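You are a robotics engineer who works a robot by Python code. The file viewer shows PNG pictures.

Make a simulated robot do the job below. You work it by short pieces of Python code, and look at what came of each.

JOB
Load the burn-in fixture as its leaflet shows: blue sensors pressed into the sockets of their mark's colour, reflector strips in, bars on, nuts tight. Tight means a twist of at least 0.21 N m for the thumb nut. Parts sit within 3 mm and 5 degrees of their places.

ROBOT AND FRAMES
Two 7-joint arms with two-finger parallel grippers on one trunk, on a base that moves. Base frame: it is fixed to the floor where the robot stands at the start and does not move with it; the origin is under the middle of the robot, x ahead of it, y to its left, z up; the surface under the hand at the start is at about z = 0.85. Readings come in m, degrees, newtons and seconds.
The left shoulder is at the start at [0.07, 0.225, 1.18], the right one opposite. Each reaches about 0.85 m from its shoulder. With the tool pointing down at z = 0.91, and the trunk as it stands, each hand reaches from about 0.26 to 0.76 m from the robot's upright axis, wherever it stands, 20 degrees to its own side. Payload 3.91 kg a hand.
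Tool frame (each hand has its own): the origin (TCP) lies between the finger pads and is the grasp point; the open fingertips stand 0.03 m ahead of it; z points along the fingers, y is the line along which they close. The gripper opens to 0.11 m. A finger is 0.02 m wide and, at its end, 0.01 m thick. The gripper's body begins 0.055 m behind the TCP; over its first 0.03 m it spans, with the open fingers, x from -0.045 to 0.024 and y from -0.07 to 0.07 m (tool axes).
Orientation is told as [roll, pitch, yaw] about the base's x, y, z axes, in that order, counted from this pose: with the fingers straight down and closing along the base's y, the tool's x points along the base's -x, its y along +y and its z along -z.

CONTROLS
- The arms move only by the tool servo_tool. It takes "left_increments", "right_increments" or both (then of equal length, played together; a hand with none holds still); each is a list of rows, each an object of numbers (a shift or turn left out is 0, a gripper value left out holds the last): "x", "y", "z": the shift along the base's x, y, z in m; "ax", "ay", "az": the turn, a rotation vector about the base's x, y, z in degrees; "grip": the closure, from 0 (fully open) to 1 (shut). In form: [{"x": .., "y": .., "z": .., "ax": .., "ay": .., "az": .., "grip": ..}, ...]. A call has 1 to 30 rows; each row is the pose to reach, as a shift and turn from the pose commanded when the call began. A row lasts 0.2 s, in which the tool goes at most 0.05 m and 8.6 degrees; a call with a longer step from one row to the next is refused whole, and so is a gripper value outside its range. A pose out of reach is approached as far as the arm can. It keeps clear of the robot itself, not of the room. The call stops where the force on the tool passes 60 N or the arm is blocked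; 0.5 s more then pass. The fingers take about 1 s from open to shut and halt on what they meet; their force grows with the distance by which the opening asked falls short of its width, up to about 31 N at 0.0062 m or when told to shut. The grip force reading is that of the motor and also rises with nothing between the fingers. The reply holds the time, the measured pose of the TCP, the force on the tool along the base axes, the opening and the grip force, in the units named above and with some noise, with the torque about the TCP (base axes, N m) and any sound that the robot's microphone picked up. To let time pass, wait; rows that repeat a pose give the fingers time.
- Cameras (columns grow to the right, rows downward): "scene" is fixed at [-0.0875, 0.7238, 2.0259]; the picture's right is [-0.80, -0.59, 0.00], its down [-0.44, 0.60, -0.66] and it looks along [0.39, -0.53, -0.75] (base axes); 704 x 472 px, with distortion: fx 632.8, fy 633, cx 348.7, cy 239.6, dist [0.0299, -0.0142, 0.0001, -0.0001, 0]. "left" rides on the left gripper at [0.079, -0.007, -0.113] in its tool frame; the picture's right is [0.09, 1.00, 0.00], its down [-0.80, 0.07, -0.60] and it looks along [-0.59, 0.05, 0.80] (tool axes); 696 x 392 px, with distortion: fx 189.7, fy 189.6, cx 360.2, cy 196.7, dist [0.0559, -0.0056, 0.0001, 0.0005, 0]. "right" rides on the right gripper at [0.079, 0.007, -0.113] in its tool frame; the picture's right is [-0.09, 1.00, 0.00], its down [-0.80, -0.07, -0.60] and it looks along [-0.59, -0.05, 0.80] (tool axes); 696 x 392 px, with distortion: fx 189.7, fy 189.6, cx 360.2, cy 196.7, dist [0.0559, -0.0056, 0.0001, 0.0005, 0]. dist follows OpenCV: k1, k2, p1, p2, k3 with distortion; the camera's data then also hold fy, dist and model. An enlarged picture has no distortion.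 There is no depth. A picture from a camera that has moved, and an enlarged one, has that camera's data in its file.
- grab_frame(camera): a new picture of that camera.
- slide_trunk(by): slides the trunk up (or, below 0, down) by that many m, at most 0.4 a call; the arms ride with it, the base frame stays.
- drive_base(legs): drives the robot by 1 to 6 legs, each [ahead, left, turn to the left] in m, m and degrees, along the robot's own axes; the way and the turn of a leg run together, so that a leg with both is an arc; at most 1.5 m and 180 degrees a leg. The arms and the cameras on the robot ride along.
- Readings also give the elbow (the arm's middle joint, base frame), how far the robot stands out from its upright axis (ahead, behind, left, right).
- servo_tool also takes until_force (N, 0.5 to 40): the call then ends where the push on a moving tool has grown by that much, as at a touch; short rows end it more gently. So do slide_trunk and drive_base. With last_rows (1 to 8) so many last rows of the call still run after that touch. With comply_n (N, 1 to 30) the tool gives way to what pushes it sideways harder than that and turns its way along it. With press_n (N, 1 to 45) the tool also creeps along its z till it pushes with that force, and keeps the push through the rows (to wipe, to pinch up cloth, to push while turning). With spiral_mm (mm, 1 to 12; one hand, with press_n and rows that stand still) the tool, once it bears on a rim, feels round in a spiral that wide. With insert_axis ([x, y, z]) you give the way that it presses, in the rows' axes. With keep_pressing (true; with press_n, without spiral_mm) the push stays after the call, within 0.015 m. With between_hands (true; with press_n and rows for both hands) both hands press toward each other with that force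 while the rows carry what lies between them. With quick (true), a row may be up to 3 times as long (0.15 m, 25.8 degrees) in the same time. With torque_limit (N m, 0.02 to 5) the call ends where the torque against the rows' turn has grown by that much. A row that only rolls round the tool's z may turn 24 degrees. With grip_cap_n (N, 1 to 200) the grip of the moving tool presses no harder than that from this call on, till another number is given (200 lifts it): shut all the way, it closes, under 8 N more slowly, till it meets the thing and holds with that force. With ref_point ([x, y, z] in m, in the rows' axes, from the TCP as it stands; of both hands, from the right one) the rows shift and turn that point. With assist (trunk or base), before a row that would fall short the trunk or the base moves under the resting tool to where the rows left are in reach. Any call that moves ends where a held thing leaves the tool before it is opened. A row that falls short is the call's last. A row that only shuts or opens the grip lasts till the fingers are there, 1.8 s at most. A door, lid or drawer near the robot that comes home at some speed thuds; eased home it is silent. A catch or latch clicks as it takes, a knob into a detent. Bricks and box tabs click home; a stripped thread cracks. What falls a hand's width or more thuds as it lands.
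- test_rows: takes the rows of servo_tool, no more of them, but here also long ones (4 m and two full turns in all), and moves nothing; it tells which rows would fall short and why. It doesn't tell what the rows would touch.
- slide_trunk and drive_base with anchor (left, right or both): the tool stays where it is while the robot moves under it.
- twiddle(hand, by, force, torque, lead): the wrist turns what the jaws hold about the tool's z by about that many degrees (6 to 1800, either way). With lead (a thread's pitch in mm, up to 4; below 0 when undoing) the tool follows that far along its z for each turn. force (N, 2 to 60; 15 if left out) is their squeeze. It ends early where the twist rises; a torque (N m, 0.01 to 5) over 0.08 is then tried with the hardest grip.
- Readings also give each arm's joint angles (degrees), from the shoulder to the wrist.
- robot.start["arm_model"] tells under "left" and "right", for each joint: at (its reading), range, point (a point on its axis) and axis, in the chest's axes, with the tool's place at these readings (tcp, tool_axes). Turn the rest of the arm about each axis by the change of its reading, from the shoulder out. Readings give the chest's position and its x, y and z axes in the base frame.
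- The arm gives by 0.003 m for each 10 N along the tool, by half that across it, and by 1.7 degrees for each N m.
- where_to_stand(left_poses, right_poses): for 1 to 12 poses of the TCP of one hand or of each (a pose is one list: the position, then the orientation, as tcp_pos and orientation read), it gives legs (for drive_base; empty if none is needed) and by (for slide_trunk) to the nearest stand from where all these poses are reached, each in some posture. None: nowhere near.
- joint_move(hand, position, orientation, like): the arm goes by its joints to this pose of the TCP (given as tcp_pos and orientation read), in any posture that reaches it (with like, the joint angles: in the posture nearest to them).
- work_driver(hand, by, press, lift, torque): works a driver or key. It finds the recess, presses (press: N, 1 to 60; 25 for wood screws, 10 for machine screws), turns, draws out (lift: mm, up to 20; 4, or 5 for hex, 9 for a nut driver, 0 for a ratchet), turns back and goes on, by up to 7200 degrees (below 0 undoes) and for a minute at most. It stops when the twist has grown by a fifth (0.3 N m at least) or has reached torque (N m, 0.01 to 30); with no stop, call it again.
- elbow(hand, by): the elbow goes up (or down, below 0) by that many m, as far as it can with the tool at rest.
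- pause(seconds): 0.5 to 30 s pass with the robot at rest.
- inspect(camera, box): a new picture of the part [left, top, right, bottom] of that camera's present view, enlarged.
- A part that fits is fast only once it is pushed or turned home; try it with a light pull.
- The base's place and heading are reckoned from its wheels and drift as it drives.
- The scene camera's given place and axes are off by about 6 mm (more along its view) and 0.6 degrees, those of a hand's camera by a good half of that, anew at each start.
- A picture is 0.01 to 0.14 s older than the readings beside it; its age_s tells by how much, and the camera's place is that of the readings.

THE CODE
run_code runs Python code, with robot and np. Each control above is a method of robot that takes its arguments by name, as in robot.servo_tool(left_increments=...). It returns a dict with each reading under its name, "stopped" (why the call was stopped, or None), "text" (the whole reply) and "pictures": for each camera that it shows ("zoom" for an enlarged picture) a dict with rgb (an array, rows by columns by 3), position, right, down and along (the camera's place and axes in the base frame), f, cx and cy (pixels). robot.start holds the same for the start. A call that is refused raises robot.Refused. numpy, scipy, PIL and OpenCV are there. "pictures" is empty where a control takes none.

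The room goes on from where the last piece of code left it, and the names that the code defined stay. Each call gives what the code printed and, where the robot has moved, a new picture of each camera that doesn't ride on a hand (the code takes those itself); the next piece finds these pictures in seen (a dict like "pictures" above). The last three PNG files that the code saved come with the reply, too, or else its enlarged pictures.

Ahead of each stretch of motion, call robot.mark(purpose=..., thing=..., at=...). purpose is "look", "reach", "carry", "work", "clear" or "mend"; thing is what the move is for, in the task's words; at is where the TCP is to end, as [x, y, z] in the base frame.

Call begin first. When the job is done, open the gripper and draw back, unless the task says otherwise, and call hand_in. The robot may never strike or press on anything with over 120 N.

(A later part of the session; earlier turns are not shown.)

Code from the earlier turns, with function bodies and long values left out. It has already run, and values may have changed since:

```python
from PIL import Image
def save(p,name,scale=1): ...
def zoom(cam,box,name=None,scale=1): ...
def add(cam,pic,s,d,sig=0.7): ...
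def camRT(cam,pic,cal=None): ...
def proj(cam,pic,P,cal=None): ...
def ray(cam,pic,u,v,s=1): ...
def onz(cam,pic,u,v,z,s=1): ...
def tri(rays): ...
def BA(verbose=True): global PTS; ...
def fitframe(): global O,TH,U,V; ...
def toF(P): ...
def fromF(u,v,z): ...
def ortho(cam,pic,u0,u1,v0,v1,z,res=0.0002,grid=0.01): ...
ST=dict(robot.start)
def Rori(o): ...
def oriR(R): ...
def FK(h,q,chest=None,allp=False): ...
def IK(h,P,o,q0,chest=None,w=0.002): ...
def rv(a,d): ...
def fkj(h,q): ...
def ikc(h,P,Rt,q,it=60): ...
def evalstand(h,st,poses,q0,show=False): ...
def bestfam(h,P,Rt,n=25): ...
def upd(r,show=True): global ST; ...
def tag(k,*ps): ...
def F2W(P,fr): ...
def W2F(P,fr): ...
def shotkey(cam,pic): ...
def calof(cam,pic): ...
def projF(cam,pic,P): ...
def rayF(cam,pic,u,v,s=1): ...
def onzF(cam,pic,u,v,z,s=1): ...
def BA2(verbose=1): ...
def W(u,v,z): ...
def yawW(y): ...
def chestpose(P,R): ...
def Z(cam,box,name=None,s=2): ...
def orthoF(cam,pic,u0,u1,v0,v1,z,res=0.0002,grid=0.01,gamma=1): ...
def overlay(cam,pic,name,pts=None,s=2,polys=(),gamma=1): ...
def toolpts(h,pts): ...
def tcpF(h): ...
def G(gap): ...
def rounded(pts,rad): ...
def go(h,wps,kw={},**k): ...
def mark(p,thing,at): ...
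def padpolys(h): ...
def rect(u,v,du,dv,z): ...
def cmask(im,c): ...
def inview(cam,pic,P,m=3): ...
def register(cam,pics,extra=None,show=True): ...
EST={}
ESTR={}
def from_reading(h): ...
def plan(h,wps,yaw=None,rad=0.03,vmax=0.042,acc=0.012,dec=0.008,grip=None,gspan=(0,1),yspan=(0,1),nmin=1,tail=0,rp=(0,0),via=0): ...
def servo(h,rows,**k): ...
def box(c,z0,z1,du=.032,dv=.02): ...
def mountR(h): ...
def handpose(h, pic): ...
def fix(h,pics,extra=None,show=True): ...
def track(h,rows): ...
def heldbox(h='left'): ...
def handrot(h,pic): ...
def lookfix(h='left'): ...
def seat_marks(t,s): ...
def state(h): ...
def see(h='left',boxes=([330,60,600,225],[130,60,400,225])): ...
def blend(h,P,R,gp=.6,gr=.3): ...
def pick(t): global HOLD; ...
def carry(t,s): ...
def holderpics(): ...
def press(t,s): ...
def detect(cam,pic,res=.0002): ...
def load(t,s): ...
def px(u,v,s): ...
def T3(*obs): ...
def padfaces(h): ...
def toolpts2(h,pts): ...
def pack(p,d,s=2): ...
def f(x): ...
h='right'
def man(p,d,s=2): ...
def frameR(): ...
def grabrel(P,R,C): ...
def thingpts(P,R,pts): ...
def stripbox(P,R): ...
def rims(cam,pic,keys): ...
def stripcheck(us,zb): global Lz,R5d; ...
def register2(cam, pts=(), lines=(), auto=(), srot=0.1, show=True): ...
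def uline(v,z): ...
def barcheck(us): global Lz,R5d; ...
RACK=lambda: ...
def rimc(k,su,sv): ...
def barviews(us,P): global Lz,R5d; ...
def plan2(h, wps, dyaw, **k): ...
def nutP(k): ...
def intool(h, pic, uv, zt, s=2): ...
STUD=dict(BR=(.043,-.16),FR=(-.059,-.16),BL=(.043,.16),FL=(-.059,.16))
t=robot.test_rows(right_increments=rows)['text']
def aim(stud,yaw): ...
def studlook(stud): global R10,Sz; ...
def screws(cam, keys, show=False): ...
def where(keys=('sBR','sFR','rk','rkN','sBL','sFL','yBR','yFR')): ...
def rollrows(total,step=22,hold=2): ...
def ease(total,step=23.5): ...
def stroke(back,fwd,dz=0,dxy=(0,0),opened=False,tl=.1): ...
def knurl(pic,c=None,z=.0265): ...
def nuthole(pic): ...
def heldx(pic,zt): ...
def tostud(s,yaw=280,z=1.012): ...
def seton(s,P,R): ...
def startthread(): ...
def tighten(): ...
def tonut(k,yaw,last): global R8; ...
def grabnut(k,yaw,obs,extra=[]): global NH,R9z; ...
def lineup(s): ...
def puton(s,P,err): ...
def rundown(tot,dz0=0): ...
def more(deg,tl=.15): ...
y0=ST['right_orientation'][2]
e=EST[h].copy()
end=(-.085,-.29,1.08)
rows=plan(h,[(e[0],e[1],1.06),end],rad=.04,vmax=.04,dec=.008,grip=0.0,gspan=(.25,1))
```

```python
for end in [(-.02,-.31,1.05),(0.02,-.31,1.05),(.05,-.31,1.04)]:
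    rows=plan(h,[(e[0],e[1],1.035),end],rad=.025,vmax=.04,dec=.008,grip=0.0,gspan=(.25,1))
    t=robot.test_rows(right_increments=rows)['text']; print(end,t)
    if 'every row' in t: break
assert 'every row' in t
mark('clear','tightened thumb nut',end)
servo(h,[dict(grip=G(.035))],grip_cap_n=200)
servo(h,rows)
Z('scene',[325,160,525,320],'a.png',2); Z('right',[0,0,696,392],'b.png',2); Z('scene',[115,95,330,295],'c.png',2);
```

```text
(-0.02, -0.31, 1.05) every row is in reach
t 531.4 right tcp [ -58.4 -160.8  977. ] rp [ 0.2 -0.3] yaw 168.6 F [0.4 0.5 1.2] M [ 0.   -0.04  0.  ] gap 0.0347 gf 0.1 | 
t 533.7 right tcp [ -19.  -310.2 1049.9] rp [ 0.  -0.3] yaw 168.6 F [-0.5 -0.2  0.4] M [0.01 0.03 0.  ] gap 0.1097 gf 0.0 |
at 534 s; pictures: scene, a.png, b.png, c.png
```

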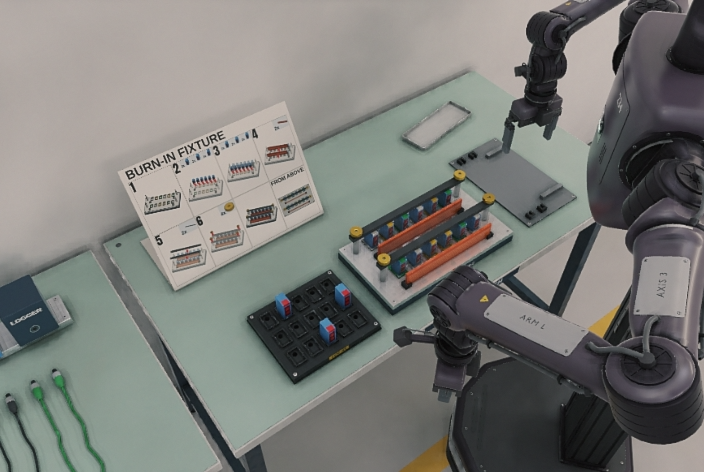

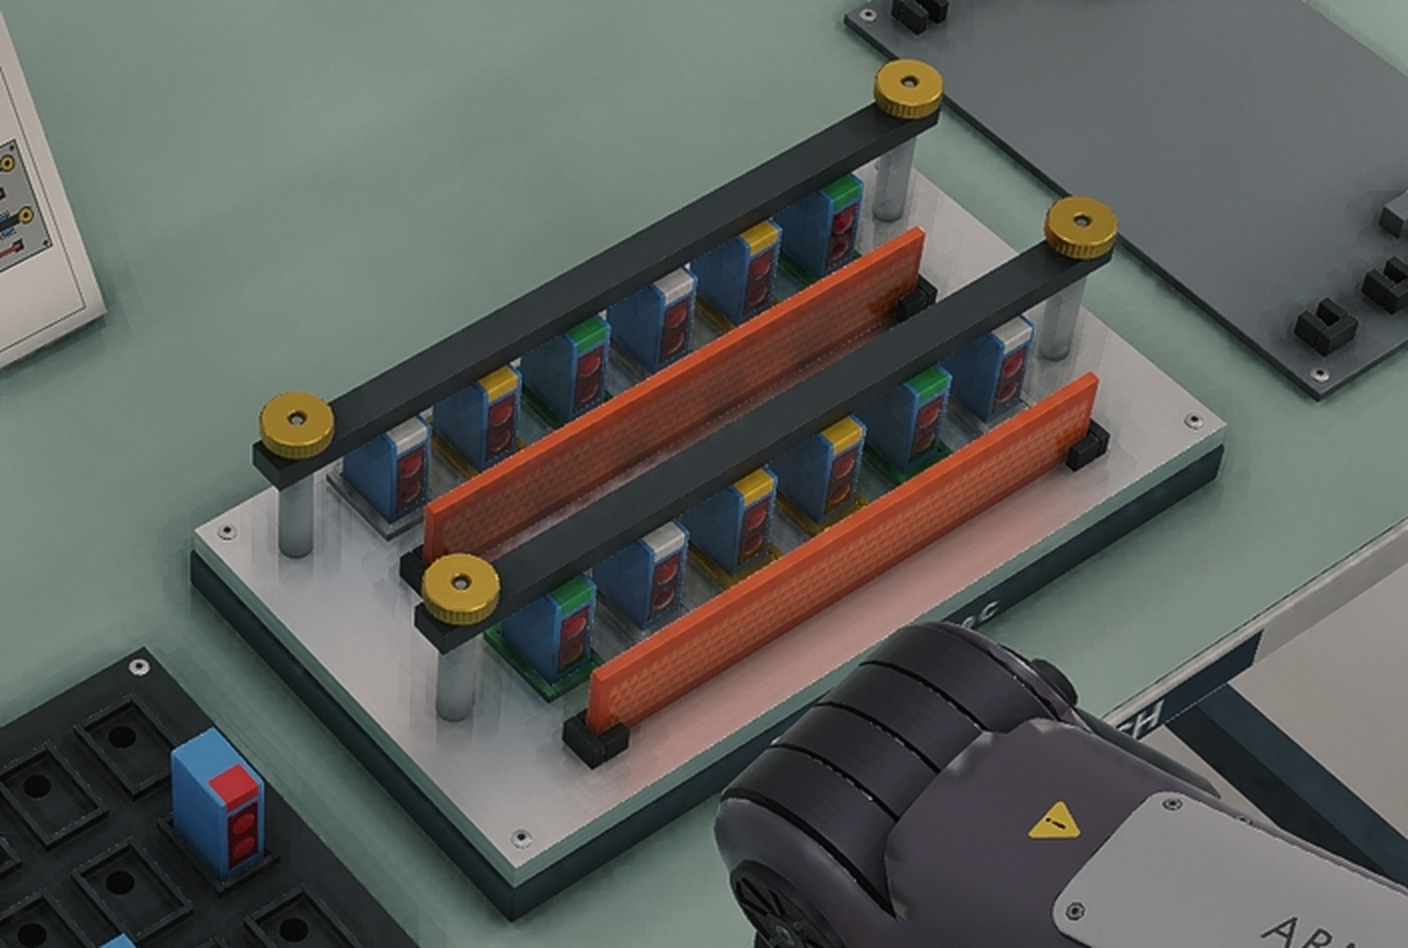

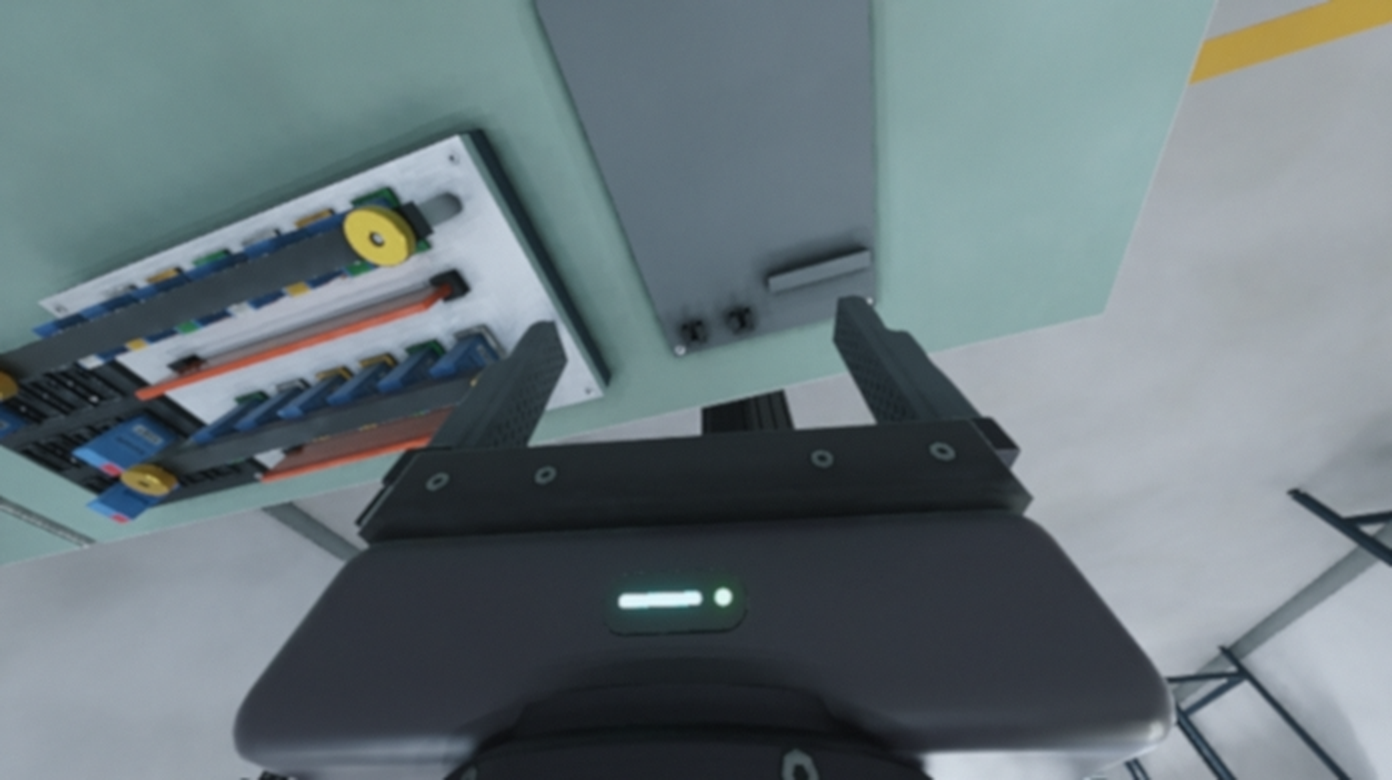

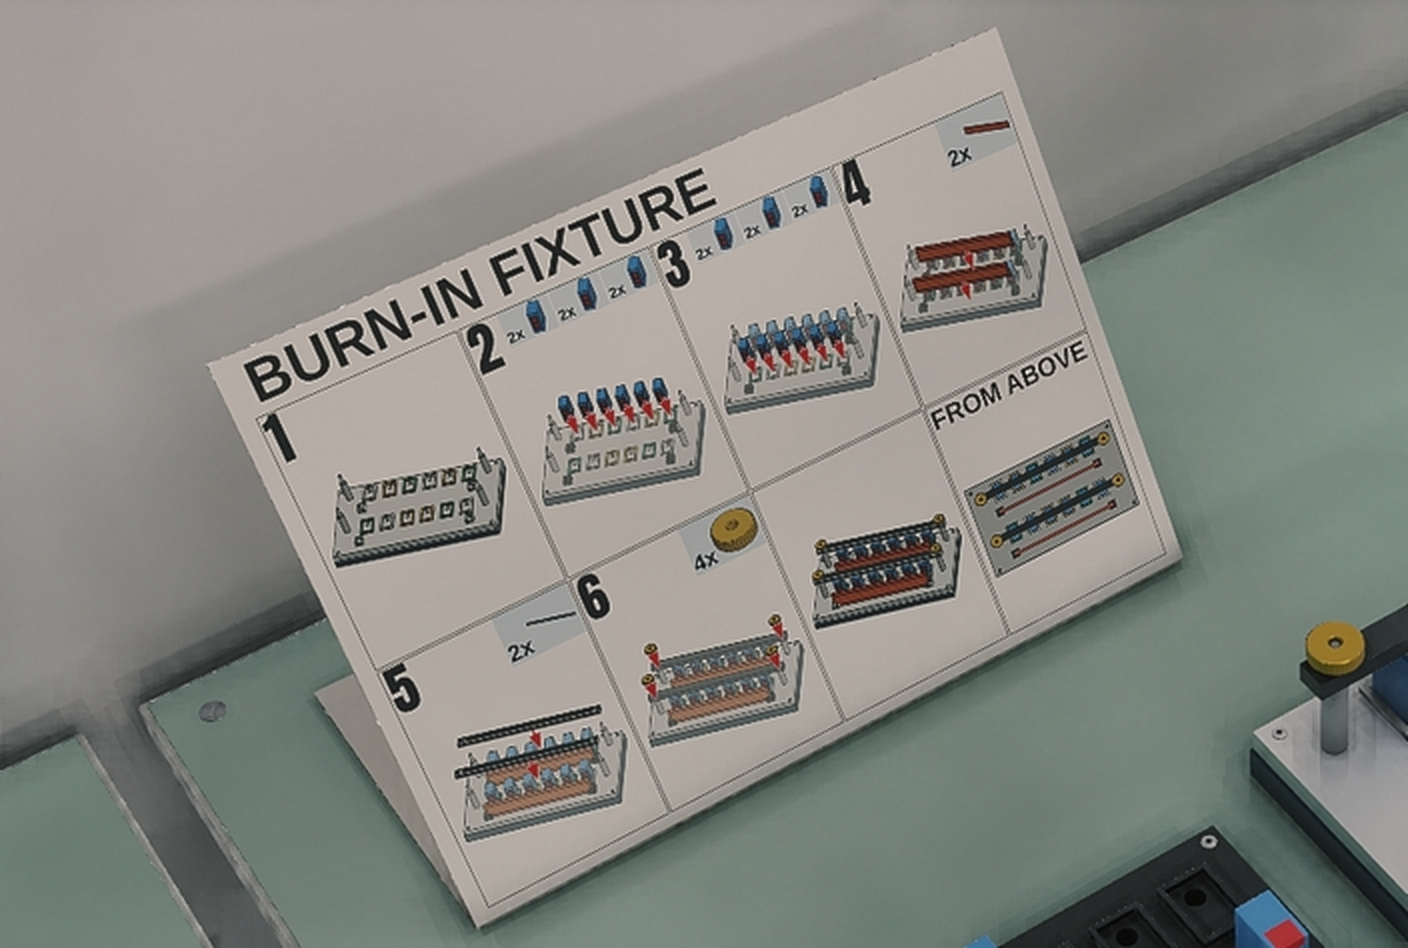

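```python
sc=dict(robot.grab_frame(camera='scene')['pictures']['scene'],stand=0); ims=[]
for s in('BL','BR','FL','FR'):
    uv=projF('scene',sc,np.array([*STUD[s],.945]))
    z=Z('scene',[int(uv[0]-22),int(uv[1]-15),int(uv[0]+22),int(uv[1]+15)])
    circ=[[STUD[s][0]+.014*np.cos(a),STUD[s][1]+.014*np.sin(a),.9572] for a in np.linspace(0,2*np.pi,40)]
    overlay('scene',z,'t.png',pts={'n':np.array([*STUD[s],.9577])},s=1,polys=[circ],gamma=.8); ims.append(np.asarray(Image.open('t.png'))[:470,:690])
import os; os.remove('t.png')
Image.fromarray(np.vstack([np.hstack(ims[:2]),np.hstack(ims[2:])])).save('a.png')
```

```text
at 534 s; pictures: a.png
```

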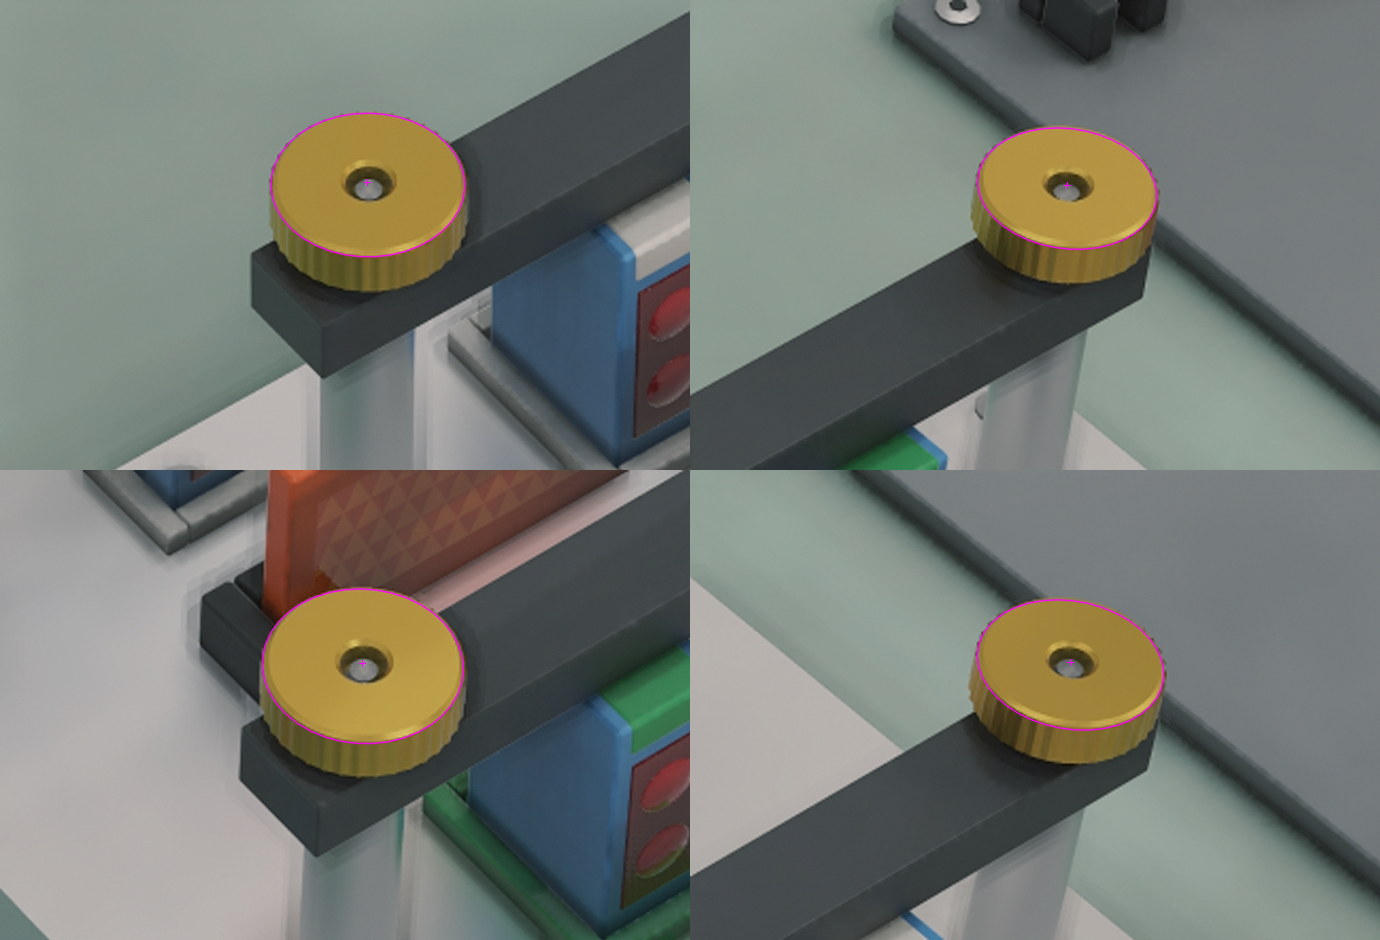

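Request:
hand_in()

```text
Handed in.
```

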